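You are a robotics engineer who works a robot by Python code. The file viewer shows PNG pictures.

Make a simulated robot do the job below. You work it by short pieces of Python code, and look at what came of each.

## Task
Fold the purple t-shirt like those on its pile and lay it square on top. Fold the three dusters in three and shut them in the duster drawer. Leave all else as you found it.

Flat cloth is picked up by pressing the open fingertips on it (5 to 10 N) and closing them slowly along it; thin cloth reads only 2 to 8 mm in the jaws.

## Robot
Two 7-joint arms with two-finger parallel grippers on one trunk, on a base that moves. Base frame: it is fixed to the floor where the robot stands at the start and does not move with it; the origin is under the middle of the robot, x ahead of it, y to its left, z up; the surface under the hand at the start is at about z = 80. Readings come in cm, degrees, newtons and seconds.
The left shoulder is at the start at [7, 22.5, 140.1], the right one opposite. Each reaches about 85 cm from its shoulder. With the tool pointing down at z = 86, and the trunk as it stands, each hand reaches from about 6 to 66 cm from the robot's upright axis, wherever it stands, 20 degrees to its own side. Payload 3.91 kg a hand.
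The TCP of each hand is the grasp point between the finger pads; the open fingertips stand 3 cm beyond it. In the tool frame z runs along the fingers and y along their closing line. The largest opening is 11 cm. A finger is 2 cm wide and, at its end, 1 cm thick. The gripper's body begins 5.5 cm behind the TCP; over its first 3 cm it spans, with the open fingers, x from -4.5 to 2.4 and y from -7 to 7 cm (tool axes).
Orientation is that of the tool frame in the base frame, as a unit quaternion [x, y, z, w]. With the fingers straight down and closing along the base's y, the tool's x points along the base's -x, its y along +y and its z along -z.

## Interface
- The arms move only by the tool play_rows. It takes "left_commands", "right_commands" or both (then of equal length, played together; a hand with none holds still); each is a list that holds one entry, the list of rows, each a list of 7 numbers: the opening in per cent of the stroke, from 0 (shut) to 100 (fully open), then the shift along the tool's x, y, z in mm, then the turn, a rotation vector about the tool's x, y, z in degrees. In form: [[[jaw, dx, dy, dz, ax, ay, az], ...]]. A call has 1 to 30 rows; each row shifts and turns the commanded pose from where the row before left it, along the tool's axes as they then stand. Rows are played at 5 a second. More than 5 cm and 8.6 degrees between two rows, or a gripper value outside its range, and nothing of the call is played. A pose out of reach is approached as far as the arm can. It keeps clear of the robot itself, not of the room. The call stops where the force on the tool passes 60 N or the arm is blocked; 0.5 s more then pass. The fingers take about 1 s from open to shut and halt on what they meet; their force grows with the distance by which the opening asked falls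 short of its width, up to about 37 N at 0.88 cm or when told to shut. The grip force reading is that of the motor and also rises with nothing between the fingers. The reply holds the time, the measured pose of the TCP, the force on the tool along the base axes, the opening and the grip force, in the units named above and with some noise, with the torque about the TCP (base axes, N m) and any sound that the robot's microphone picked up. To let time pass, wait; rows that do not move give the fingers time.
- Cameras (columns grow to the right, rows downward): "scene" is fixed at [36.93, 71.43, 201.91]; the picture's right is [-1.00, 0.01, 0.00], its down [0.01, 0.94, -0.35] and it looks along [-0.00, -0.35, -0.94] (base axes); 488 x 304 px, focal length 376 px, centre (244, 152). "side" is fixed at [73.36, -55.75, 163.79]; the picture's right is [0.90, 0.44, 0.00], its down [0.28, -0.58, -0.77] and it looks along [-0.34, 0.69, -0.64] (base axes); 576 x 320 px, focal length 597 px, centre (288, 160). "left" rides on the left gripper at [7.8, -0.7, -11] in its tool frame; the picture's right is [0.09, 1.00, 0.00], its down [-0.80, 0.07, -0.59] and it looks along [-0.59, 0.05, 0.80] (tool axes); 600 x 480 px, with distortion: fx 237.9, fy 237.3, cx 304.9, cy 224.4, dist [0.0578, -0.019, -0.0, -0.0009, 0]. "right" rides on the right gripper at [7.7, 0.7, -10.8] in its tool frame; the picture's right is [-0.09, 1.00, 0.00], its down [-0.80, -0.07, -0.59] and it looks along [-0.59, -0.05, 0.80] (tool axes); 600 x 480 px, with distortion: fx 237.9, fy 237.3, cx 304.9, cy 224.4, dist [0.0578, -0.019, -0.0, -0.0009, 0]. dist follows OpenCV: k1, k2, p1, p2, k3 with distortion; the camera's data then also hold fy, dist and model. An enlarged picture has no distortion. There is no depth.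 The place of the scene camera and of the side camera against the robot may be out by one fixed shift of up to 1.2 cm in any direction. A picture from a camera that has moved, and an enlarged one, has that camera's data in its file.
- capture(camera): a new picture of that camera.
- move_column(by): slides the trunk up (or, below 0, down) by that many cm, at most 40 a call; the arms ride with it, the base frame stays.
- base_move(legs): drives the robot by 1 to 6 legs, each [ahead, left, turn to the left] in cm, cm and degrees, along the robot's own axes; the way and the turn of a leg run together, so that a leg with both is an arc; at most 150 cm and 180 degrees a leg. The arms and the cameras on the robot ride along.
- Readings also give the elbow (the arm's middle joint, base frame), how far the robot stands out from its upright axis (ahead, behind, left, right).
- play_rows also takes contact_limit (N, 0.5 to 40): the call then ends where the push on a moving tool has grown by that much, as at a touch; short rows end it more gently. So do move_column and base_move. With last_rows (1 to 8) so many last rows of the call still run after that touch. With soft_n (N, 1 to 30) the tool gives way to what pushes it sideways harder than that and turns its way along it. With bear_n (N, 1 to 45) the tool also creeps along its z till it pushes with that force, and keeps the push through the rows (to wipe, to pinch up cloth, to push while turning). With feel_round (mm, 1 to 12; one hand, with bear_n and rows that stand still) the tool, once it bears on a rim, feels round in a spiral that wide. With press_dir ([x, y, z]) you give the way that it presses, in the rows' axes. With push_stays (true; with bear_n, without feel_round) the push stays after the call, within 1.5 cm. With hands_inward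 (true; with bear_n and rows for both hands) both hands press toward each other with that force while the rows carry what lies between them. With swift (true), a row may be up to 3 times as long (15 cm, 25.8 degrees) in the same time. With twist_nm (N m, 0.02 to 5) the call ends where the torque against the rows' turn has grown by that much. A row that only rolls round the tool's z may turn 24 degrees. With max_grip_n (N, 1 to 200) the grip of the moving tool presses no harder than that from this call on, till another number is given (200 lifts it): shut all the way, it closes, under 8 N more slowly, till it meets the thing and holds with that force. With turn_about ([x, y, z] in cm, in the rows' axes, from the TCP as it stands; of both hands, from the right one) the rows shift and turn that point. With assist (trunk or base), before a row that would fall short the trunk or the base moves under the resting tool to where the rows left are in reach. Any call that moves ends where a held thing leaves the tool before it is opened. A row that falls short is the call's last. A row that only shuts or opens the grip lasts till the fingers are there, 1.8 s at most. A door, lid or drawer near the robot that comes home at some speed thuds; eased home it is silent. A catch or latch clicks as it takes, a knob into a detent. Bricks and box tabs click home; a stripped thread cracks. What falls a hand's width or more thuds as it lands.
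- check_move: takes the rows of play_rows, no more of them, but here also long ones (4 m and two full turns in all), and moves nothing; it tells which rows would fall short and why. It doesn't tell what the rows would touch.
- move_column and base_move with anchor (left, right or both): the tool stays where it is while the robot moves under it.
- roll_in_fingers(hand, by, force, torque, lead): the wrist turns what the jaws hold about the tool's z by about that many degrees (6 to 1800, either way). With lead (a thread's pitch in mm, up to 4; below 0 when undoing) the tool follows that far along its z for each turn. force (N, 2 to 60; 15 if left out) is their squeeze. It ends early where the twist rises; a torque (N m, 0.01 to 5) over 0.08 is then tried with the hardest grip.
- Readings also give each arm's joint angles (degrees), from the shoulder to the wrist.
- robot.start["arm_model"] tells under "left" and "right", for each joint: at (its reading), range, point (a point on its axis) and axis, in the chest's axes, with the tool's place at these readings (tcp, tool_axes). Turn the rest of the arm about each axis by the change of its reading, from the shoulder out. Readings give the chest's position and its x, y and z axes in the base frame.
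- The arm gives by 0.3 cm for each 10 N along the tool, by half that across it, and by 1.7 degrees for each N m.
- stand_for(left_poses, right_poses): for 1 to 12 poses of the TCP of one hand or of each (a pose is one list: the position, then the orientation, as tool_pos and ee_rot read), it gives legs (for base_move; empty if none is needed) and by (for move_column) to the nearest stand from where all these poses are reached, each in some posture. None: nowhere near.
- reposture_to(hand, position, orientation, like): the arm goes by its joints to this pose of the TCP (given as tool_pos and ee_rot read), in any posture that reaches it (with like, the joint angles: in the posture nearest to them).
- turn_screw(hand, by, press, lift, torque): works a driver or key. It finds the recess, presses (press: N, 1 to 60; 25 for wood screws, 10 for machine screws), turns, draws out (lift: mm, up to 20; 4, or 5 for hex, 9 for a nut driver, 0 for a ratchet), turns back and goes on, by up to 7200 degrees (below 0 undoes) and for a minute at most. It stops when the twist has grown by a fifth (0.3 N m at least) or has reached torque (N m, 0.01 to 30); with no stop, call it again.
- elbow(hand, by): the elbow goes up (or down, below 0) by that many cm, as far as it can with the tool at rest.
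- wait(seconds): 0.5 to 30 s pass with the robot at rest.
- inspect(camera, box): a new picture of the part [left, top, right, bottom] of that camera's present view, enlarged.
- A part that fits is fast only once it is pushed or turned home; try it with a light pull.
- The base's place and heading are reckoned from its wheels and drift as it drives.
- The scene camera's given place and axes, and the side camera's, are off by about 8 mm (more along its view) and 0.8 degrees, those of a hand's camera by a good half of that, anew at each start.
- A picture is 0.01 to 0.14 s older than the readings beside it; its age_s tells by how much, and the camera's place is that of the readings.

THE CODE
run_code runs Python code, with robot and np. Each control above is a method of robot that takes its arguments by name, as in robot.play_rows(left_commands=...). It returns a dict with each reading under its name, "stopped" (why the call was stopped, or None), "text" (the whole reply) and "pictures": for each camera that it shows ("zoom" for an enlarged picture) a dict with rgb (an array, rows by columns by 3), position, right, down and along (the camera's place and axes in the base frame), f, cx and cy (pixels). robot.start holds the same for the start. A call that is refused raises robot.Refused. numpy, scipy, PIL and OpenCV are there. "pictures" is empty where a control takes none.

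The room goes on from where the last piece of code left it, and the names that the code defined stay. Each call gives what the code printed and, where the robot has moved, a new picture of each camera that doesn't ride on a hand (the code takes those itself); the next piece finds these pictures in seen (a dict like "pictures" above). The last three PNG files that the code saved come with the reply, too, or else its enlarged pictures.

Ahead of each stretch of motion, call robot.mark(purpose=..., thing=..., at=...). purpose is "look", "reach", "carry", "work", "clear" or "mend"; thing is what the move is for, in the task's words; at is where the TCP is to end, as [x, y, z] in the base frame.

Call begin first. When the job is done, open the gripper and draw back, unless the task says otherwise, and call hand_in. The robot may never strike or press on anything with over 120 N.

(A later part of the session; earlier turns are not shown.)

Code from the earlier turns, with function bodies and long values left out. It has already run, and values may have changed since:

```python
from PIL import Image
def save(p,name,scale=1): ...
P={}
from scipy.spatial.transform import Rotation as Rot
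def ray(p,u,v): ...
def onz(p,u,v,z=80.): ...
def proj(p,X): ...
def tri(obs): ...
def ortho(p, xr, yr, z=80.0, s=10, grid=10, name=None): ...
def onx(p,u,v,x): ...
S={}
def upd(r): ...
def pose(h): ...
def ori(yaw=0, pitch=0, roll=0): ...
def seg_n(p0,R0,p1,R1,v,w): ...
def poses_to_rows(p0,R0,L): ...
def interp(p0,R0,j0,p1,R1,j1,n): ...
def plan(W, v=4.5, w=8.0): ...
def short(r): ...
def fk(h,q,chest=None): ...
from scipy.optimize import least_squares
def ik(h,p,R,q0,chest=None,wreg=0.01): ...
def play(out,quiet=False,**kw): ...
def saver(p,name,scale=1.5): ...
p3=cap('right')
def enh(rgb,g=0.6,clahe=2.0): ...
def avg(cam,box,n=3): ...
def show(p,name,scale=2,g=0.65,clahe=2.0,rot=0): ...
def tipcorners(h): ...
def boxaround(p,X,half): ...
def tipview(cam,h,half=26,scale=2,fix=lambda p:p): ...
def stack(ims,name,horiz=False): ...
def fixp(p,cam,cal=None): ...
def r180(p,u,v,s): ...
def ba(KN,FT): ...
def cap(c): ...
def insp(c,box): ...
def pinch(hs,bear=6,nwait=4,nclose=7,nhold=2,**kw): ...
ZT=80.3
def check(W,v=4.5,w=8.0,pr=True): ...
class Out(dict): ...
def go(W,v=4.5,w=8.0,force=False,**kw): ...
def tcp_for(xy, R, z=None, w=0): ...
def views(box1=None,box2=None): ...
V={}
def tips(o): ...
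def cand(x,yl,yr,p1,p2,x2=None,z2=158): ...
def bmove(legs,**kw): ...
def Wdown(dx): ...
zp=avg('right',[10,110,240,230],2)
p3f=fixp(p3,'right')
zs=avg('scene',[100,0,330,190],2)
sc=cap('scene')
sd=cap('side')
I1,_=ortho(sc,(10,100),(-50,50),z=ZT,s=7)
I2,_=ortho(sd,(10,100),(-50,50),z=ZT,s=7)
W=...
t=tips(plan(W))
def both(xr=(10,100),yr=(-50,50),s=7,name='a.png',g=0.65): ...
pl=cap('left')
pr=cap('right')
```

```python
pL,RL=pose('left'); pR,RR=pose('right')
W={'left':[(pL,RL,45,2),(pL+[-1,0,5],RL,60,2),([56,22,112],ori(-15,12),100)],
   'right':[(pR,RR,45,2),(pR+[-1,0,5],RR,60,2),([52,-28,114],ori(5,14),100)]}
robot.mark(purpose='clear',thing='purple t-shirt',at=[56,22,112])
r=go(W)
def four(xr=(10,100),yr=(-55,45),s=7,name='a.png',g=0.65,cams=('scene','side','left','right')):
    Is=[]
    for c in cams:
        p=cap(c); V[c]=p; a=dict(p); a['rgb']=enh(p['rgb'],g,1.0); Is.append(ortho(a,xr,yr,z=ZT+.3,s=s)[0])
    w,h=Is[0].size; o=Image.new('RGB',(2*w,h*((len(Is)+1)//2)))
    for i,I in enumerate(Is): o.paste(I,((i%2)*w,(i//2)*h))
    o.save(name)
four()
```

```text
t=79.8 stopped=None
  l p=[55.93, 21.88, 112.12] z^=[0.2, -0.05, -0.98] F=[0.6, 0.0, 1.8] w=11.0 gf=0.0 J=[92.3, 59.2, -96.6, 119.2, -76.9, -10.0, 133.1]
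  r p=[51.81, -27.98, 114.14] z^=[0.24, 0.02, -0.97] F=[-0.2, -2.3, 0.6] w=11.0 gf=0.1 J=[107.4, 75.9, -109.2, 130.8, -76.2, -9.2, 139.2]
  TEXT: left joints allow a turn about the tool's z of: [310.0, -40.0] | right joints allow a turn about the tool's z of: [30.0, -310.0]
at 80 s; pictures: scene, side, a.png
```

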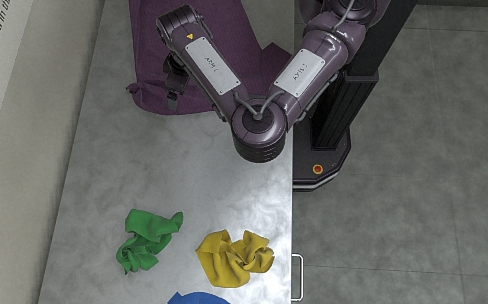

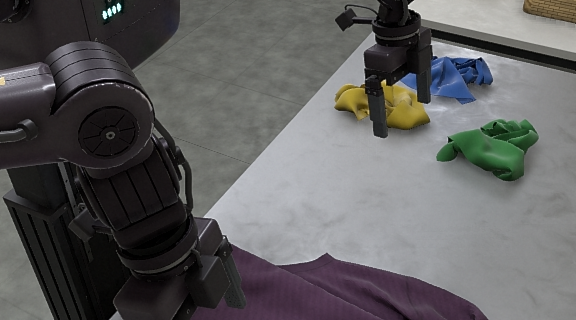

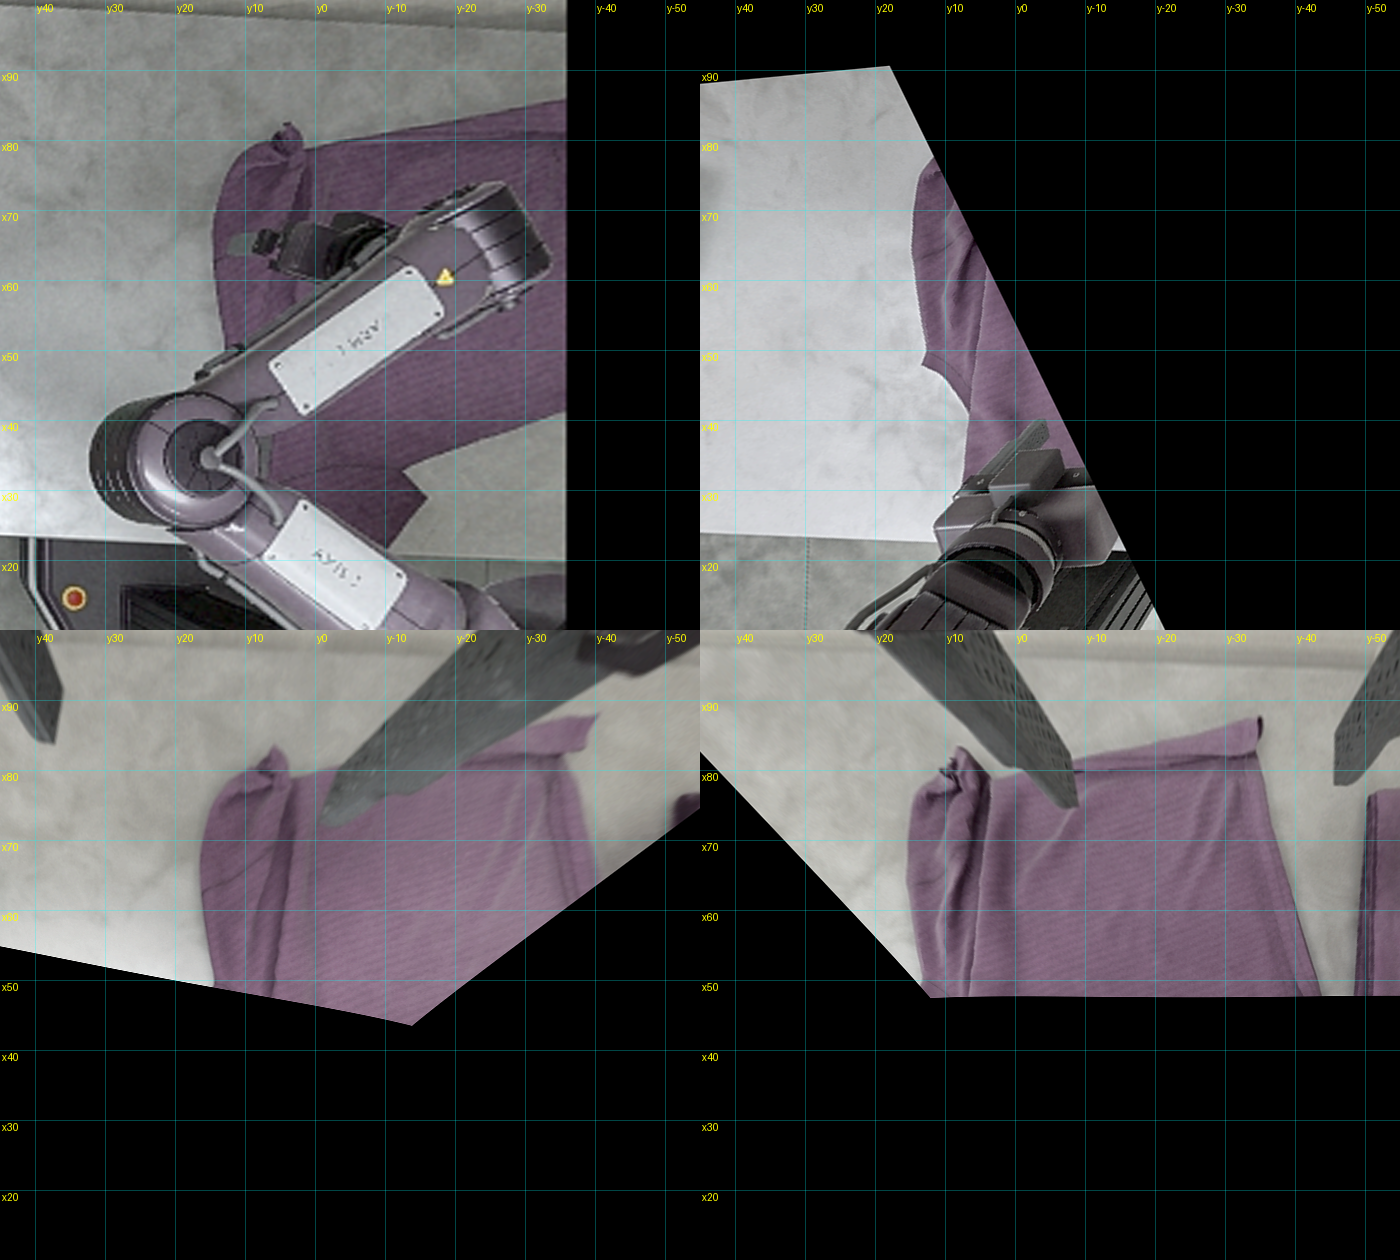

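```python
def zoomat(cam,X,half,n=2):
    p=cap(cam); return avg(cam,boxaround(p,np.array(X,float),half),n)
z1=zoomat('left',[62,8,80.5],85); show(z1,'a.png',1.7,rot=180)
z2=zoomat('right',[66,9,80.5],65); show(z2,'b.png',1.7,rot=180)
z3=zoomat('side',[55,10,80.5],75); show(z3,'c.png',2)
```

```text
at 80 s; pictures: a.png, b.png, c.png
```

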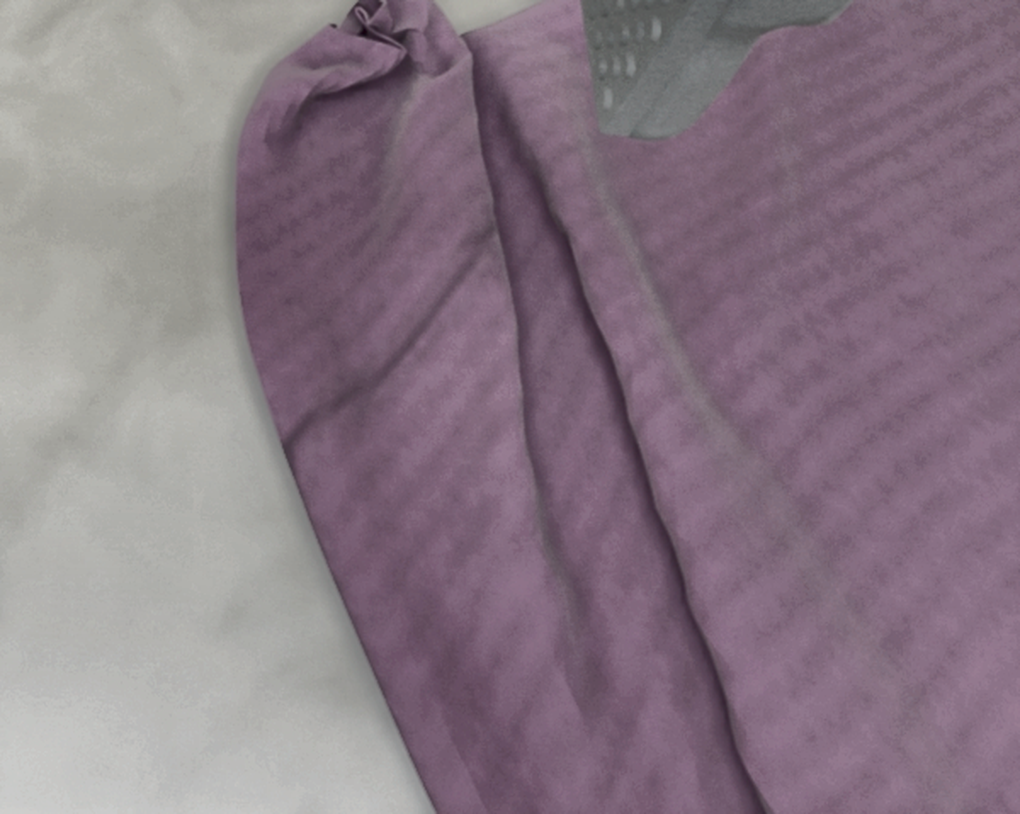

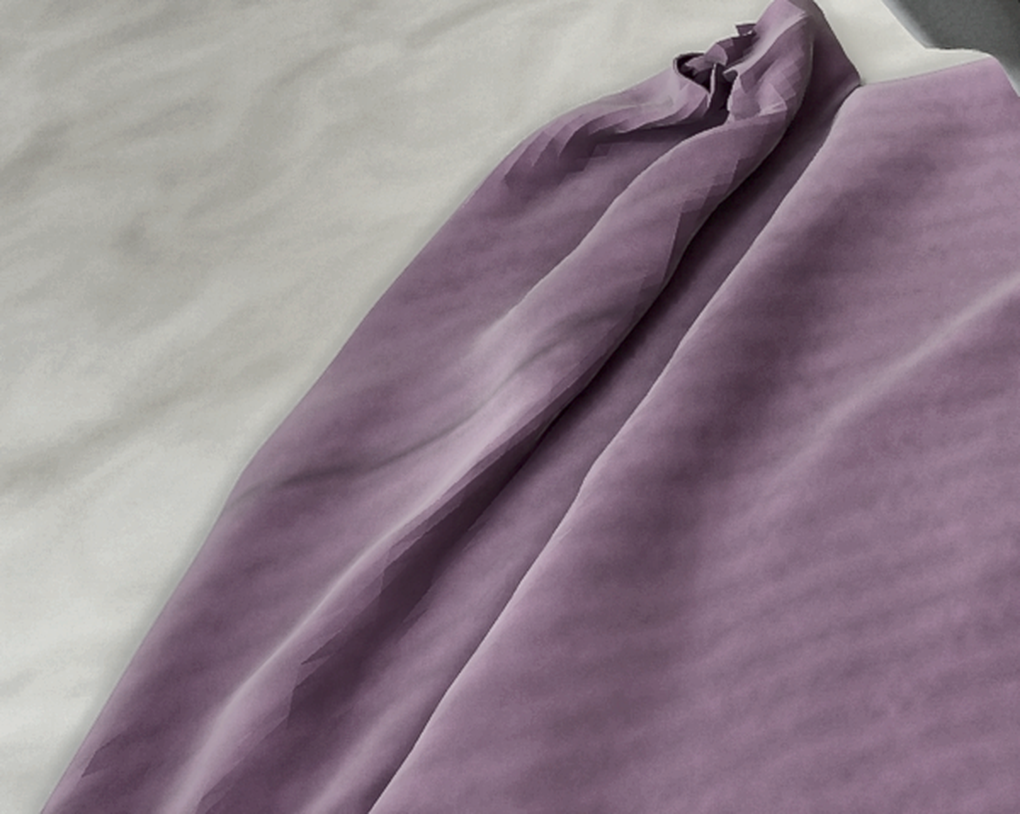

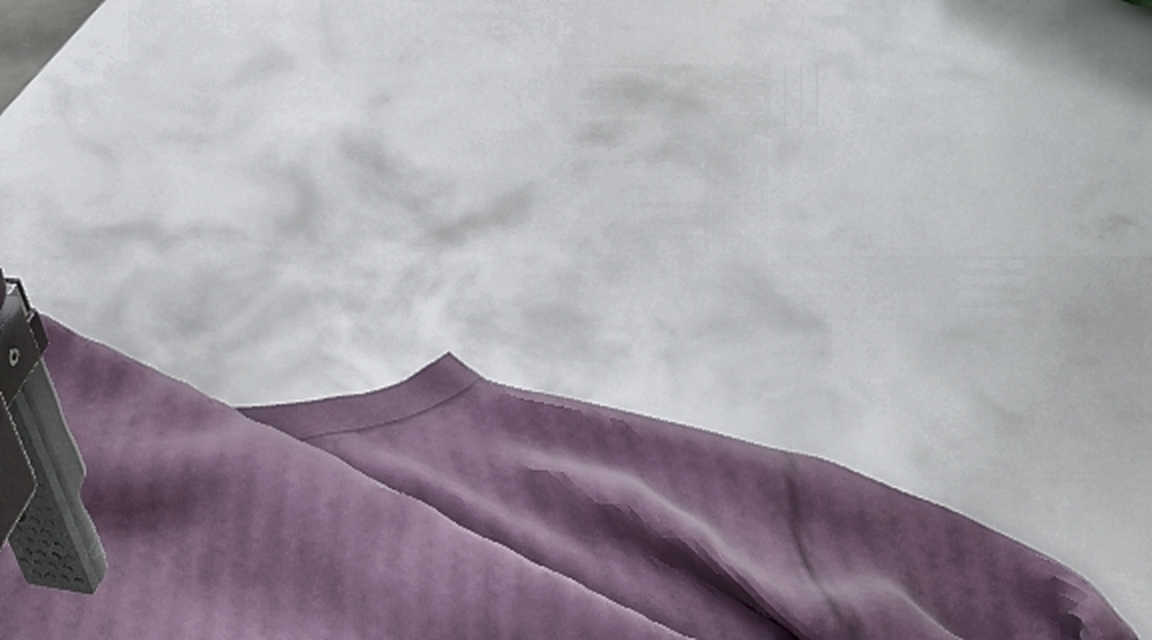

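```python
im1,zc1,T1=tipview('scene','left'); im3,zc3,T3=tipview('side','left',40); im4,zc4,T4=tipview('side','right',60)
im1.save('a.png'); stack([im3,im4],'b.png')
```

```text
scene left [[[369.0, 492.0], [452.0, 521.0], [437.0, 559.0], [354.0, 530.0]], [[523.0, 94.0], [603.0, 122.0], [616.0, 87.0], [537.0, 59.0]]]
side left [[[767.0, 211.0], [681.0, 193.0], [707.0, 172.0], [792.0, 191.0]], [[463.0, 457.0], [376.0, 434.0], [346.0, 458.0], [434.0, 481.0]]]
side right [[[740.0, 543.0], [653.0, 529.0], [673.0, 492.0], [759.0, 505.0]], [[487.0, 1023.0], [392.0, 1001.0], [364.0, 1050.0], [461.0, 1074.0]]]
at 80 s; pictures: a.png, b.png
```

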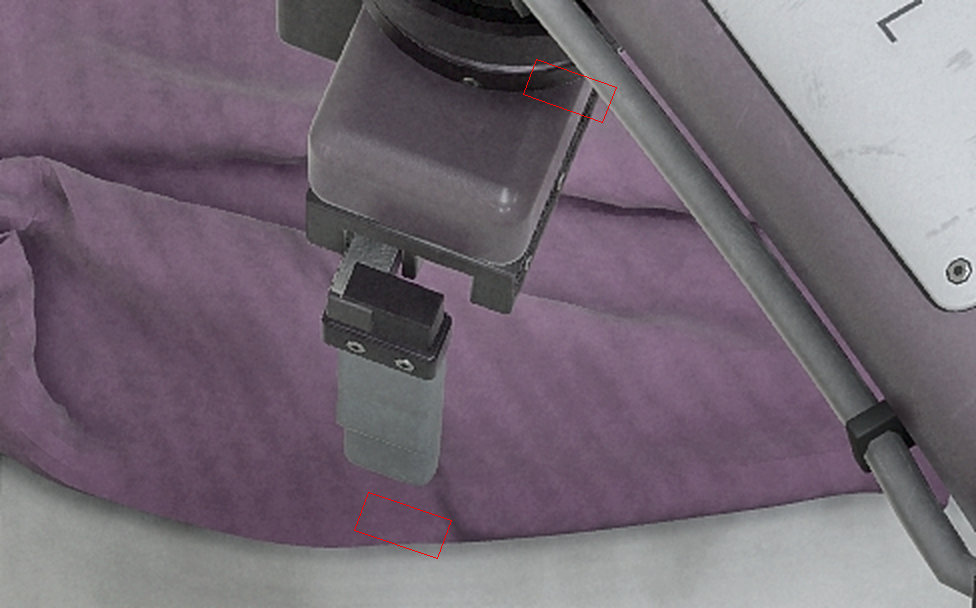

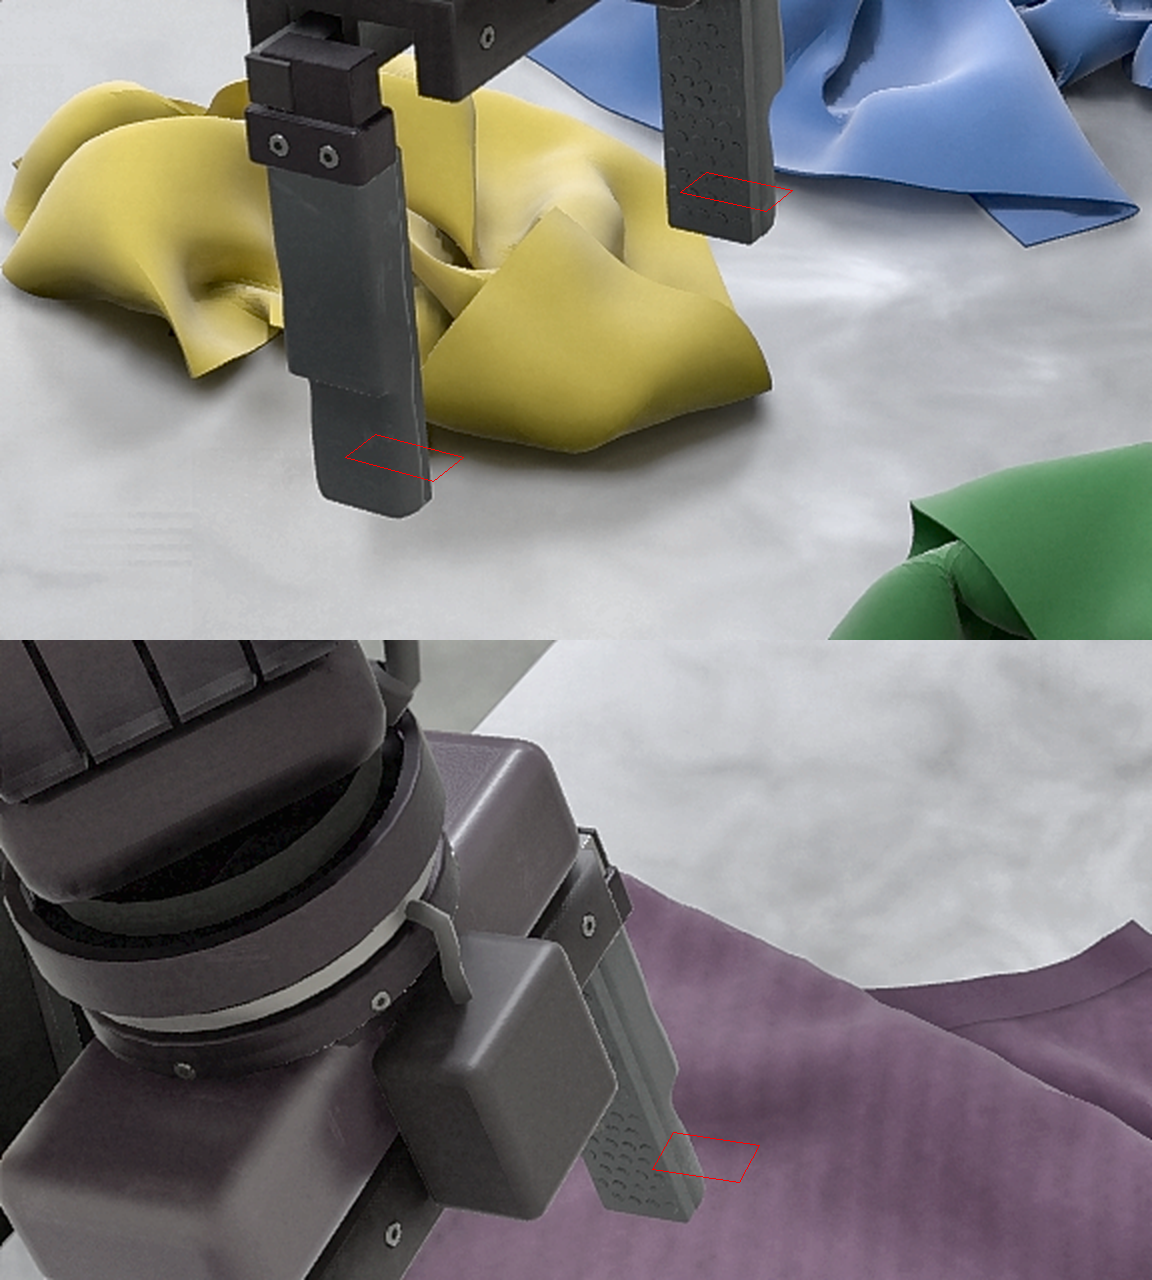

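```python
OFF=np.zeros(3)  # world -> reported frame: dx,dy,dth(deg)
def applyoff(q,off):
    q=dict(q); Rz=Rot.from_euler('z',off[2],degrees=True)
    q['position']=Rz.apply(q['position'])+[off[0],off[1],0]
    for k in('right','down','along'): q[k]=Rz.apply(q[k])
    return q
def w2r(xy): 
    v=np.array(list(xy[:2])+[0.]); return (Rot.from_euler('z',OFF[2],degrees=True).apply(v)+[OFF[0],OFF[1],0])[:2]
def r2w(xy):
    v=np.array(list(xy[:2])+[0.])-[OFF[0],OFF[1],0]; return Rot.from_euler('z',-OFF[2],degrees=True).apply(v)[:2]
def fitoff(obs,sth=1.0):
    def f(o):
        e=[o[2]/sth*.15]
        for p,uv,X in obs:
            a,d=ray(applyoff(p,o),*uv); e+=list(np.cross(X-a,d))
        return e
    s=least_squares(f,np.zeros(3)); print('off',s.x.round(2),'res',np.linalg.norm(np.array(f(s.x)[1:]).reshape(-1,3),axis=1).round(2)); return s.x
obs=[(zc1,(388/2,478/2),(T1[0][2]+T1[0][3])/2-[0,.12,0]),(zc3,(752/2,243/2),T3[0][0]),(zc3,(668/2,226/2),T3[0][1]),(zc3,(362/2,510/2),(T3[1][2]+T3[1][3])/2+[0,.12,0]),(zc4,(688/2,582/2),T4[0][0]),(zc4,(604/2,568/2),T4[0][1])]
OFF=fitoff(obs)
def capw(c): return fixp(robot.capture(camera=c)['pictures'][c],c)
def inspw(c,box): return fixp(robot.inspect(camera=c,box=[float(b) for b in box])['pictures']['zoom'],c)
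def cap(c):
    p=capw(c); return applyoff(p,OFF) if c in('scene','side') else p
def insp(c,box):
    p=inspw(c,box); return applyoff(p,OFF) if c in('scene','side') else p
def blob(p,kind,uv,rad):
    a=np.asarray(p['rgb']).astype(float); R_,G_,B_=a[...,0],a[...,1],a[...,2]
    s=np.clip(R_-B_-35,0,40) if kind=='red' else np.clip(G_-R_-20,0,60)
    yy,xx=np.mgrid[:s.shape[0],:s.shape[1]]; s=s*((xx+.5-uv[0])**2+(yy+.5-uv[1])**2<rad**2)
    if s.sum()<50: return None
    return (float(((xx+.5)*s).sum()/s.sum()),float(((yy+.5)*s).sum()/s.sum())),s.sum()
s0=fixp(P['scene'],'scene'); s1=capw('scene')
b0={'red':blob(s0,'red',(342,172),9),'green':blob(s0,'green',(336,101),6)}; b1={'red':blob(s1,'red',(318,169),9),'green':blob(s1,'green',(314,100),6)}
print(b0,b1)
bx,by,bh=S['robot x, y, heading']; bw=r2w([bx,by]); print('base in world',bw,bh-OFF[2])
for z in(15,20,25,30):
    for k in b0:
        m0=onz(s0,*b0[k][0],z)[:2]-[0.01,-0.06]; m1=Rot.from_euler('z',-(bh-OFF[2]),degrees=True).apply(np.r_[onz(s1,*b1[k][0],z)[:2]-bw,0])[:2]
        print(z,k,m0.round(2),m1.round(2))
```

```text
off [0.16 0.75 0.65] res [0.2  0.12 0.06 0.14 0.07 0.08]
{'red': ((341.68509615384613, 171.74078525641025), np.float64(2496.0)), 'green': ((336.1296296296296, 102.38359788359789), np.float64(945.0))} {'red': ((317.7927728613569, 169.33148967551622), np.float64(2712.0)), 'green': None}
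base in world [11.17045569 -0.85101151] -0.35256563789744083
15 red [-10.34  15.78] [-9.38 15.26]
Traceback (most recent call last):
  File "code43", line 39, in <module>
    m0=onz(s0,*b0[k][0],z)[:2]-[0.01,-0.06]; m1=Rot.from_euler('z',-(bh-OFF[2]),degrees=True).apply(np.r_[onz(s1,*b1[k][0],z)[:2]-bw,0])[:2]
                                                                                                                  ~~~~~^^^
TypeError: 'NoneType' object is not subscriptable
at 80 s; pictures: none, as the robot has not moved
```

```python
print('far shoulder',onz(z1,*r180(z1,284,445,1.7),80.7).round(1),onz(z2,*r180(z2,236,495,1.7),80.7).round(1),onz(applyoff(z3,OFF),790/2,455/2,80.7).round(1))
print('HPS',onz(applyoff(z3,OFF),449/2,353/2,80.6).round(1),onz(applyoff(z3,OFF),485/2,380/2,80.6).round(1))
sd=applyoff(V['sd'],OFF)
for uv in [(218,240),(200,246),(180,252),(150,262),(131,285)]: print('near sleeve',onz(sd,*uv,80.7).round(1))
def T(xy,R,dz=0,w=0): return tcp_for(xy,R,ZT+dz,w)
for nm,Rf,Rn,Rf2,Rn2 in [('a',ori(-10,15),ori(60,10),ori(-10,30),ori(75,25)),('b',ori(-10,15),ori(80,25),ori(-10,30),ori(85,40))]:
    W={'left':[(T([63.5,15],Rf,8),Rf,40),(T([63.5,15],Rf),Rf,40),(T([70,22],Rf2,12),Rf2,0),(T([76,28],Rf2,1),Rf2,0)],
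       'right':[(T([27,4],Rn,10),Rn,40),(T([27,4],Rn),Rn,40),(T([28,15],Rn2,12),Rn2,0),(T([29,25],Rn2,1),Rn2,0)]}
    print(nm); check(W)
```

```text
far shoulder [62.4 16.2 80.7] [63.2 15.1 80.7] [62.8 15.8 80.7]
HPS [47.9 14.7 80.6] [49.9 14.  80.6]
near sleeve [28.4  8.3 80.7]
near sleeve [26.2  5.5 80.7]
near sleeve [23.7  2.6 80.7]
near sleeve [20.3 -1.8 80.7]
near sleeve [20.5 -7.5 80.7]
a
CHECK: every row is in reach
b
CHECK: every row is in reach
at 80 s; pictures: scene, side
```

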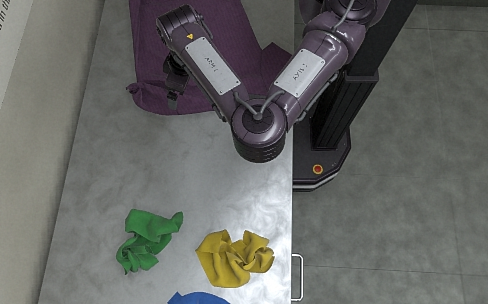

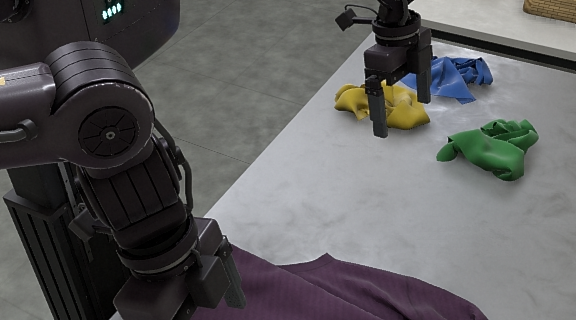

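```python
Rf,Rn=ori(-5,8),ori(55,8)
W={'left':[(T([62.8,15],Rf,7),Rf,45)],'right':[(T([27.3,5],Rn,8),Rn,45)]}
robot.mark(purpose='reach',thing='purple t-shirt (both shoulders)',at=T([62.8,15],Rf).tolist())
r=go(W)
def handortho(h,c,half=12,s=32,z=None,grid=2,n=2,g=0.65):
    z=ZT+.3 if z is None else z
    p=cap(h); G=np.array([[c[0]+a*half,c[1]+b*half,z] for a in(-1,1) for b in(-1,1)]); uv=proj(p,G)
    H,W_=p['rgb'].shape[:2]; uv=np.clip(uv,[0,0],[W_,H]); lo,hi=uv.min(0),uv.max(0)
    q=avg(h,[lo[0],lo[1],hi[0],hi[1]],n); V[h+'z']=q; a=dict(q); a['rgb']=enh(q['rgb'],g,1.5)
    return ortho(a,(c[0]-half,c[0]+half),(c[1]-half,c[1]+half),z=z,s=s,grid=grid)[0]
stack([handortho('left',(63,14),11,30),handortho('right',(30,5),11,30)],'a.png',True)
pr=cap('right'); show(pr,'b.png',1.5,rot=180)
```

```text
t=83.3 stopped=None
  l p=[63.5, 14.93, 90.46] z^=[0.14, -0.02, -0.99] F=[0.8, -0.1, 2.4] w=4.99 gf=0.0 J=[70.8, 28.1, -105.9, 75.0, -55.1, -15.2, 129.7]
  r p=[27.58, 5.26, 91.34] z^=[0.08, 0.11, -0.99] F=[-0.3, 0.6, 0.0] w=4.95 gf=0.2 J=[62.5, -4.0, -122.0, 108.3, -64.9, -42.0, 146.1]
  TEXT: left joints allow a turn about the tool's z of: [320.0, -200.0] | right joints allow a turn about the tool's z of: [250.0, -80.0]
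at 83 s; pictures: scene, side, a.png, b.png
```

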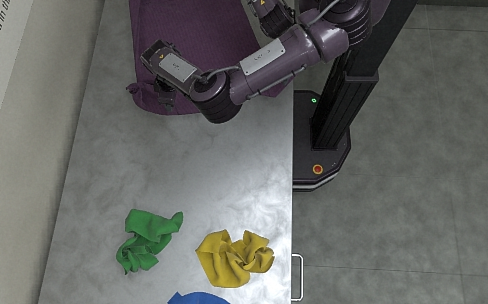

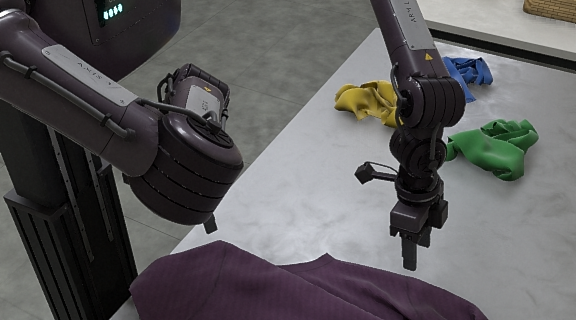

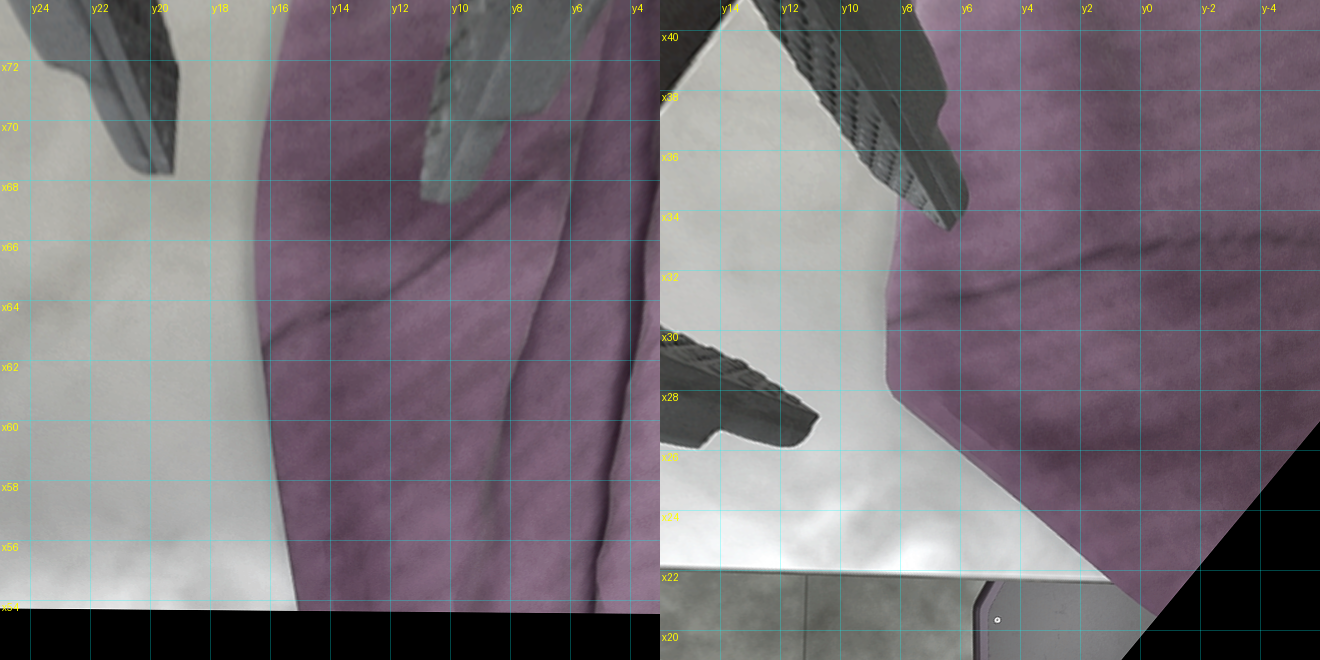

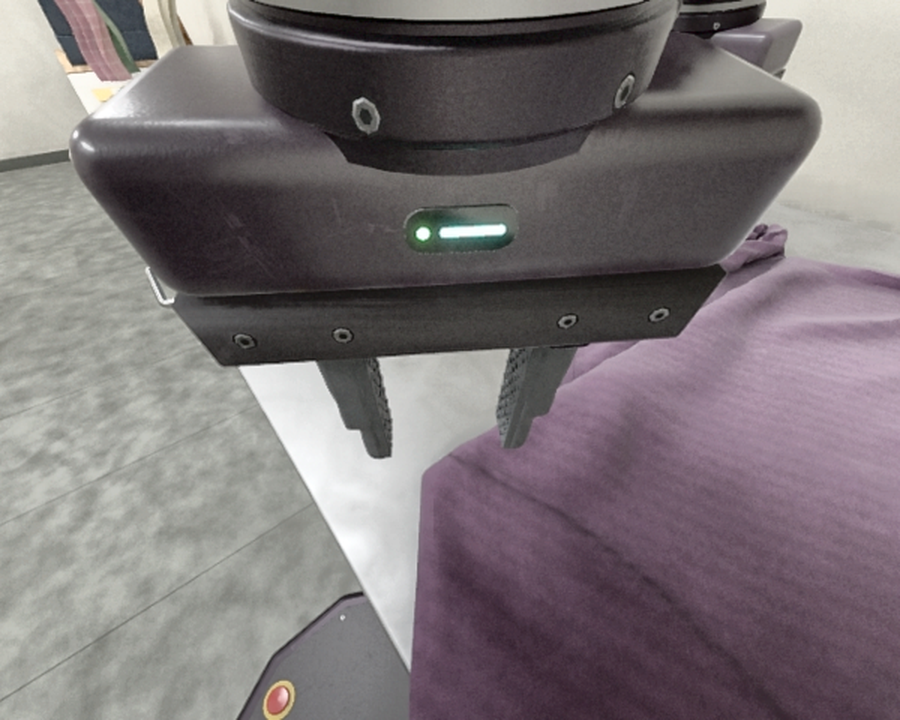

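```python
Rf,Rn=ori(0,5),ori(52,5)
W={'left':[(T([62.3,15.6],Rf,0.7),Rf,42,3)],'right':[(T([26.0,4.8],Rn,0.7),Rn,42,3)]}
r=go(W,quiet=True)
robot.mark(purpose='work',thing='purple t-shirt (pinch both shoulders)',at=T([62.3,15.6],Rf).tolist())
r=pinch(['left','right'],bear=6,nwait=4,nclose=3,nhold=1)
def grips(name='b.png',hs=('left','right')):
    ims=[]
    for h in hs:
        z=avg(h,[200,90,410,260],2); im=Image.fromarray(enh(z['rgb'],0.65,1.5)).rotate(180); ims.append(im)
    stack(ims,name,True)
grips()
```

```text
TEXT: left joints allow a turn about the tool's z of: [330.0, -190.0] | right joints allow a turn about the tool's z of: [230.0, -60.0]
t=94.0 stopped=None
  l p=[63.19, 15.59, 83.3] z^=[0.08, -0.0, -1.0] F=[1.2, -0.1, 6.1] w=0.0 gf=28.6 J=[62.5, 20.6, -106.1, 57.7, -50.6, -11.6, 127.2]
  r p=[26.49, 5.53, 83.29] z^=[0.05, 0.07, -1.0] F=[-1.9, -3.3, 5.5] w=0.31 gf=6.9 J=[52.2, -4.5, -126.7, 92.3, -53.8, -42.4, 133.5]
  TEXT: left joints allow a turn about the tool's z of: [330.0, -190.0] | right joints allow a turn about the tool's z of: [230.0, -60.0]
at 94 s; pictures: scene, side, b.png
```

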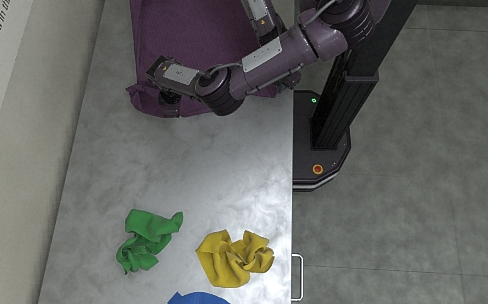

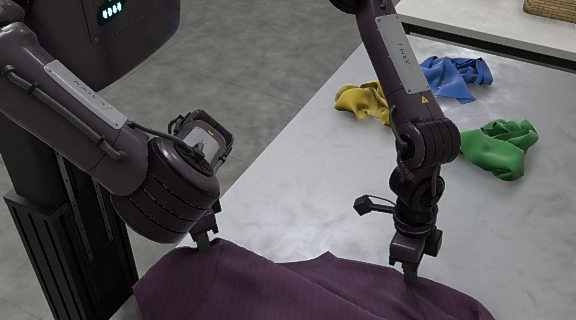

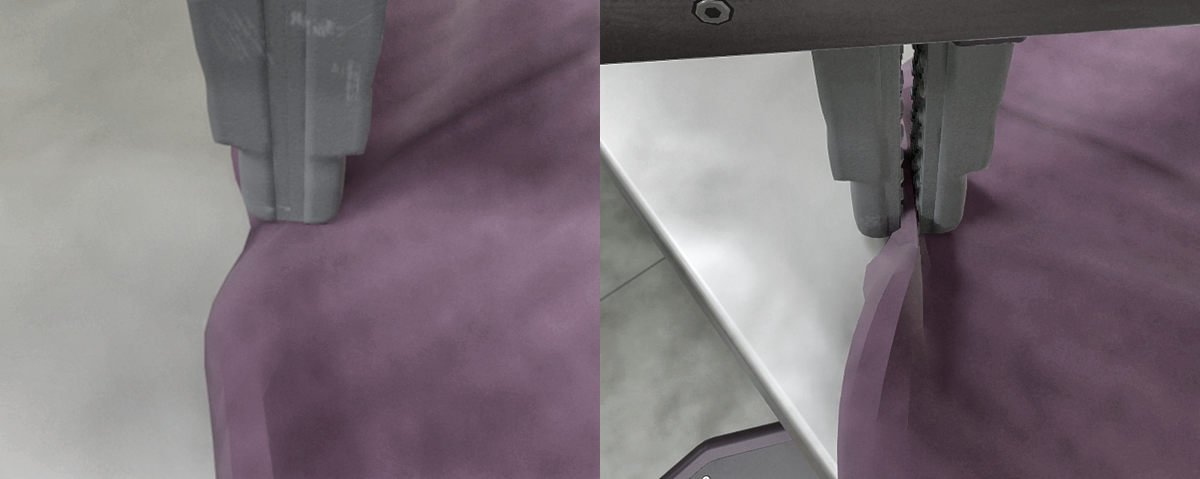

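```python
pL,RL=pose('left')
robot.mark(purpose='mend',thing='purple t-shirt (far shoulder, missed pinch)',at=T([62.3,13.8],Rf).tolist())
r=go({'left':[(pL+[0,0,1.5],RL,0,1),(T([62.3,13.8],Rf,1.8),Rf,42,2),(T([62.3,13.8],Rf,0.8),Rf,42,2)]},quiet=True)
handortho('left',(63,14),7,40).save('a.png')
```

```text
TEXT: left joints allow a turn about the tool's z of: [330.0, -180.0]
at 95 s; pictures: scene, side, a.png
```

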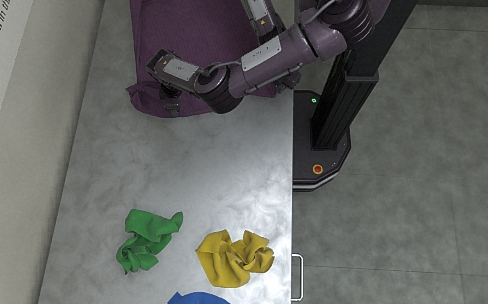

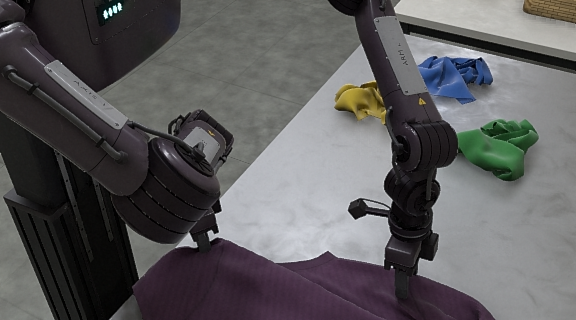

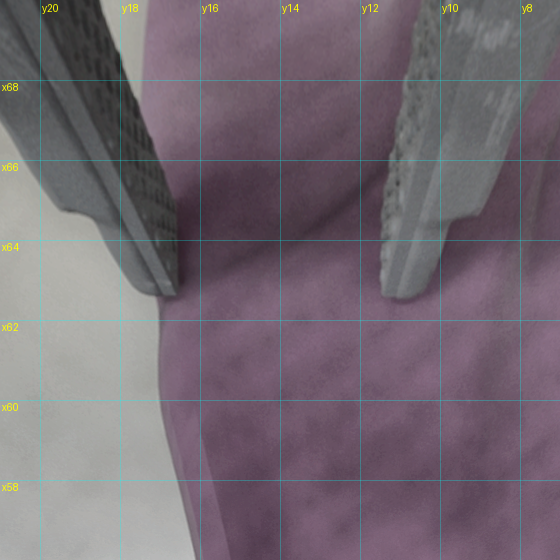

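```python
r=go({'left':[(T([62.0,12.9],Rf,0.5),Rf,42,1)]},quiet=True)
r=pinch(['left'],bear=7,nwait=4,nclose=6,nhold=1)
grips()
```

```text
TEXT: left joints allow a turn about the tool's z of: [330.0, -180.0]
t=99.5 stopped=None
  l p=[62.82, 12.8, 83.31] z^=[0.09, -0.0, -1.0] F=[0.1, 0.4, 6.8] w=0.4 gf=36.0 J=[61.5, 18.0, -104.6, 57.5, -51.3, -14.2, 128.1]
  r p=[26.52, 5.54, 83.29] z^=[0.05, 0.07, -1.0] F=[-1.1, -2.3, 5.7] w=0.31 gf=6.8 J=[52.2, -4.5, -126.7, 92.3, -53.8, -42.4, 133.4]
  TEXT: left joints allow a turn about the tool's z of: [330.0, -180.0]
at 100 s; pictures: scene, side, b.png
```

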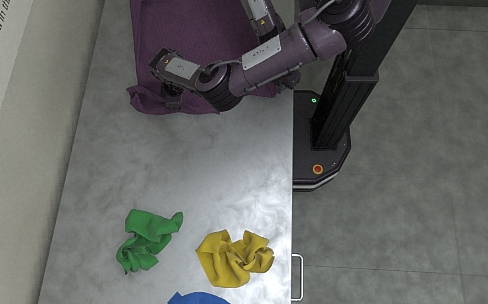

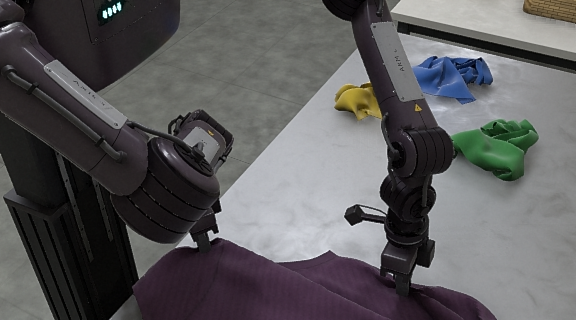

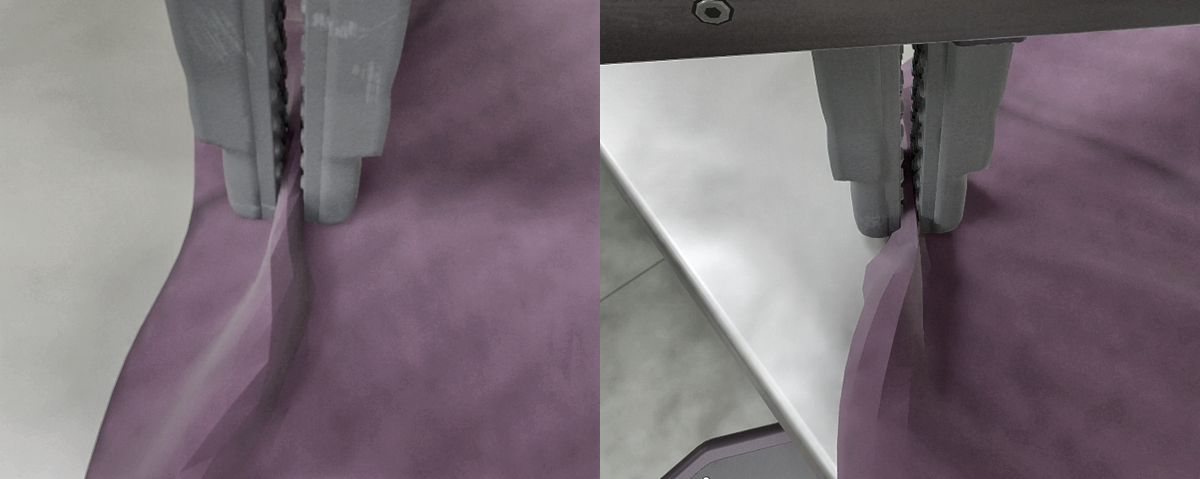

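```python
Rf2,Rn2=ori(0,10,12),ori(65,22)
W={'left':[(T([63.5,13],Rf,4),Rf,0,2),(T([70.5,17.5],Rf2,14),Rf2,0,5)],'right':[(T([26.3,6],Rn,4),Rn,0,2),(T([27.5,16],Rn2,14),Rn2,0,5)]}
t=tips(plan(W)); print(np.linalg.norm(t['left']-t['right'],axis=1).round(1))
W2={'left':W['left']+[(T([73.5,29],Rf2,1),Rf2,0)],'right':W['right']+[(T([29,29],Rn2,1),Rn2,0)]}
check(W2)
robot.mark(purpose='work',thing='purple t-shirt (pull the pleat out)',at=W['left'][-1][0].tolist())
r=go(W)
views(None,[150,130,576,320])
pr=cap('right'); show(pr,'c.png',1.3,rot=180)
```

```text
[37.6 38.1 39.1 40.2 41.3 42.4 43.6]
CHECK: right hand would fall short: row 11, 12 (row 11: the arm would meet the robot's body; short by 2.5 cm and 0.0 degrees; no clear posture reaches the last pose from here; it does with the base 7.1 cm ahead and 7.1 to the left; it does with the tool turned by [27.0, 9.0, 8.0] degrees about the base axes; with assist the robot looks for a place from which the rows are in reach)
t=102.9 stopped=None
  l p=[70.96, 16.96, 97.3] z^=[0.17, 0.21, -0.96] F=[-1.3, 0.6, 1.5] w=0.4 gf=36.3 J=[76.8, 17.3, -101.8, 58.3, -70.6, -18.1, 132.3]
  r p=[27.41, 15.65, 97.3] z^=[0.16, 0.34, -0.92] F=[0.6, -2.1, 1.2] w=0.29 gf=6.2 J=[15.7, 9.1, -84.6, 109.4, -39.4, -78.1, 63.3]
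  TEXT: left joints allow a turn about the tool's z of: [330.0, -220.0] | right joints allow a turn about the tool's z of: [230.0, -100.0]
at 103 s; pictures: scene, side, b.png, c.png
```

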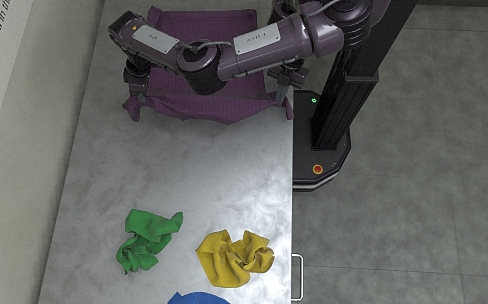

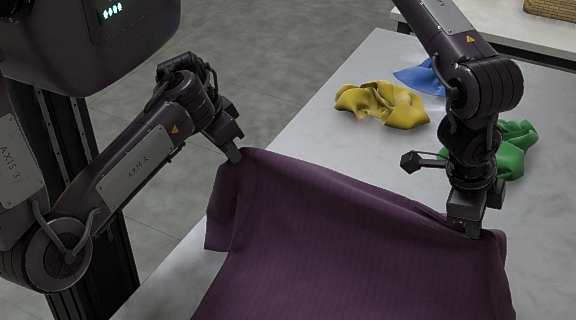

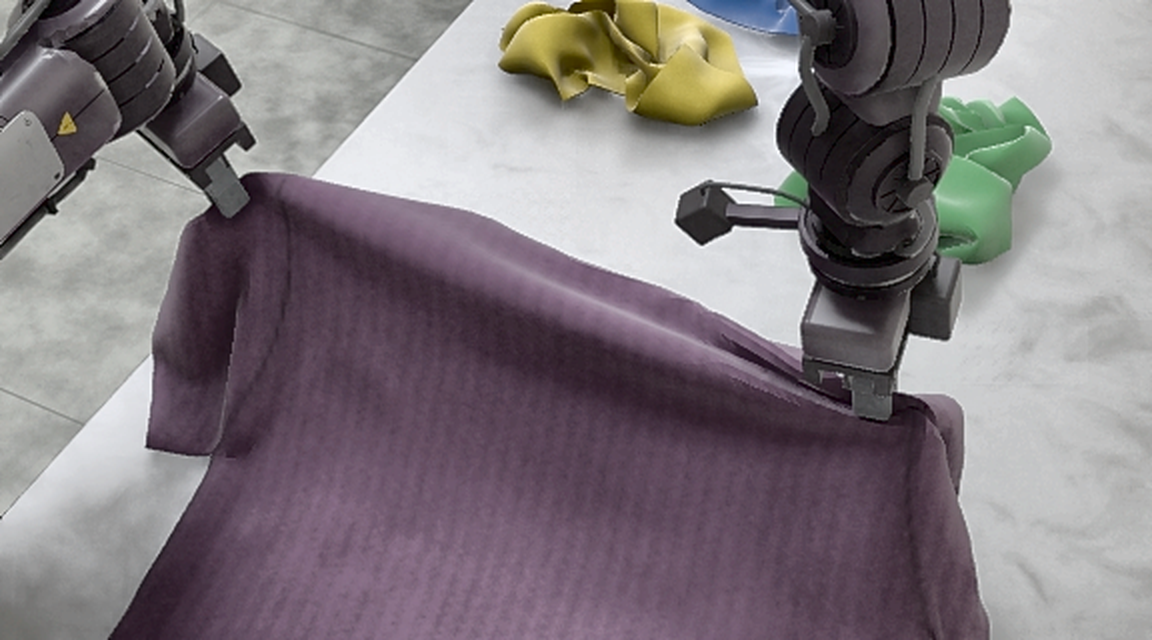

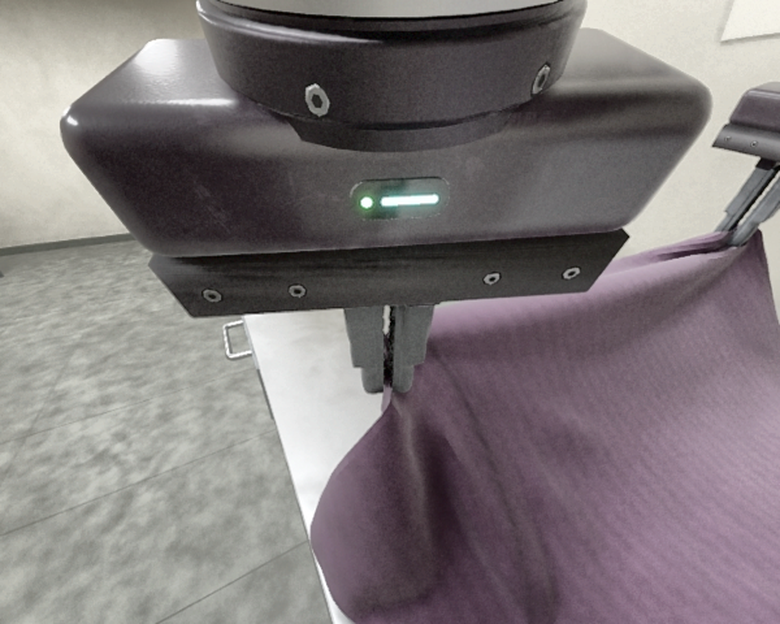

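```python
def TT(xyz,R,d=2.5):
    # TCP for which the point d cm along the fingers is at xyz (z above table)
    return np.array([xyz[0],xyz[1],ZT+xyz[2]])-R.apply([0,0,d])
Rf3,Rn3=ori(0,12,18),ori(78,35)
W={'left':[(TT([72.6,23.5,9],Rf3),Rf3,0,3),(TT([73,25.5,4.5],Rf3),Rf3,0,2),(TT([73,25,1.9],Rf3),Rf3,0,2)],
   'right':[(TT([28.8,22.5,9],Rn3),Rn3,0,3),(TT([29.2,24.5,4.5],Rn3),Rn3,0,2),(TT([29.2,24,1.9],Rn3),Rn3,0,2)]}
t=tips(plan(W)); print(np.linalg.norm(t['left']-t['right'],axis=1).round(1))
robot.mark(purpose='work',thing='purple t-shirt (lay it flat)',at=W['left'][-1][0].tolist())
r=go(W)
four(yr=(-45,55),cams=('scene','side'))
views(None,[150,130,576,320])
```

```text
[43.6 43.7 43.8 43.8 43.8 43.8 43.8]
t=105.2 stopped=None
  l p=[72.59, 24.29, 84.52] z^=[0.2, 0.31, -0.93] F=[-3.0, 1.1, 3.6] w=0.4 gf=35.9 J=[61.9, 5.5, -108.2, 22.6, -52.2, -15.0, 114.8]
  r p=[28.87, 22.59, 84.25] z^=[0.12, 0.56, -0.82] F=[3.1, 0.4, 0.8] w=0.29 gf=6.3 J=[32.3, -1.1, -112.2, 79.0, -7.4, -39.6, 51.5]
  TEXT: left joints allow a turn about the tool's z of: [310.0, -260.0] | right joints allow a turn about the tool's z of: [160.0, -70.0]
at 106 s; pictures: scene, side, a.png, b.png
```

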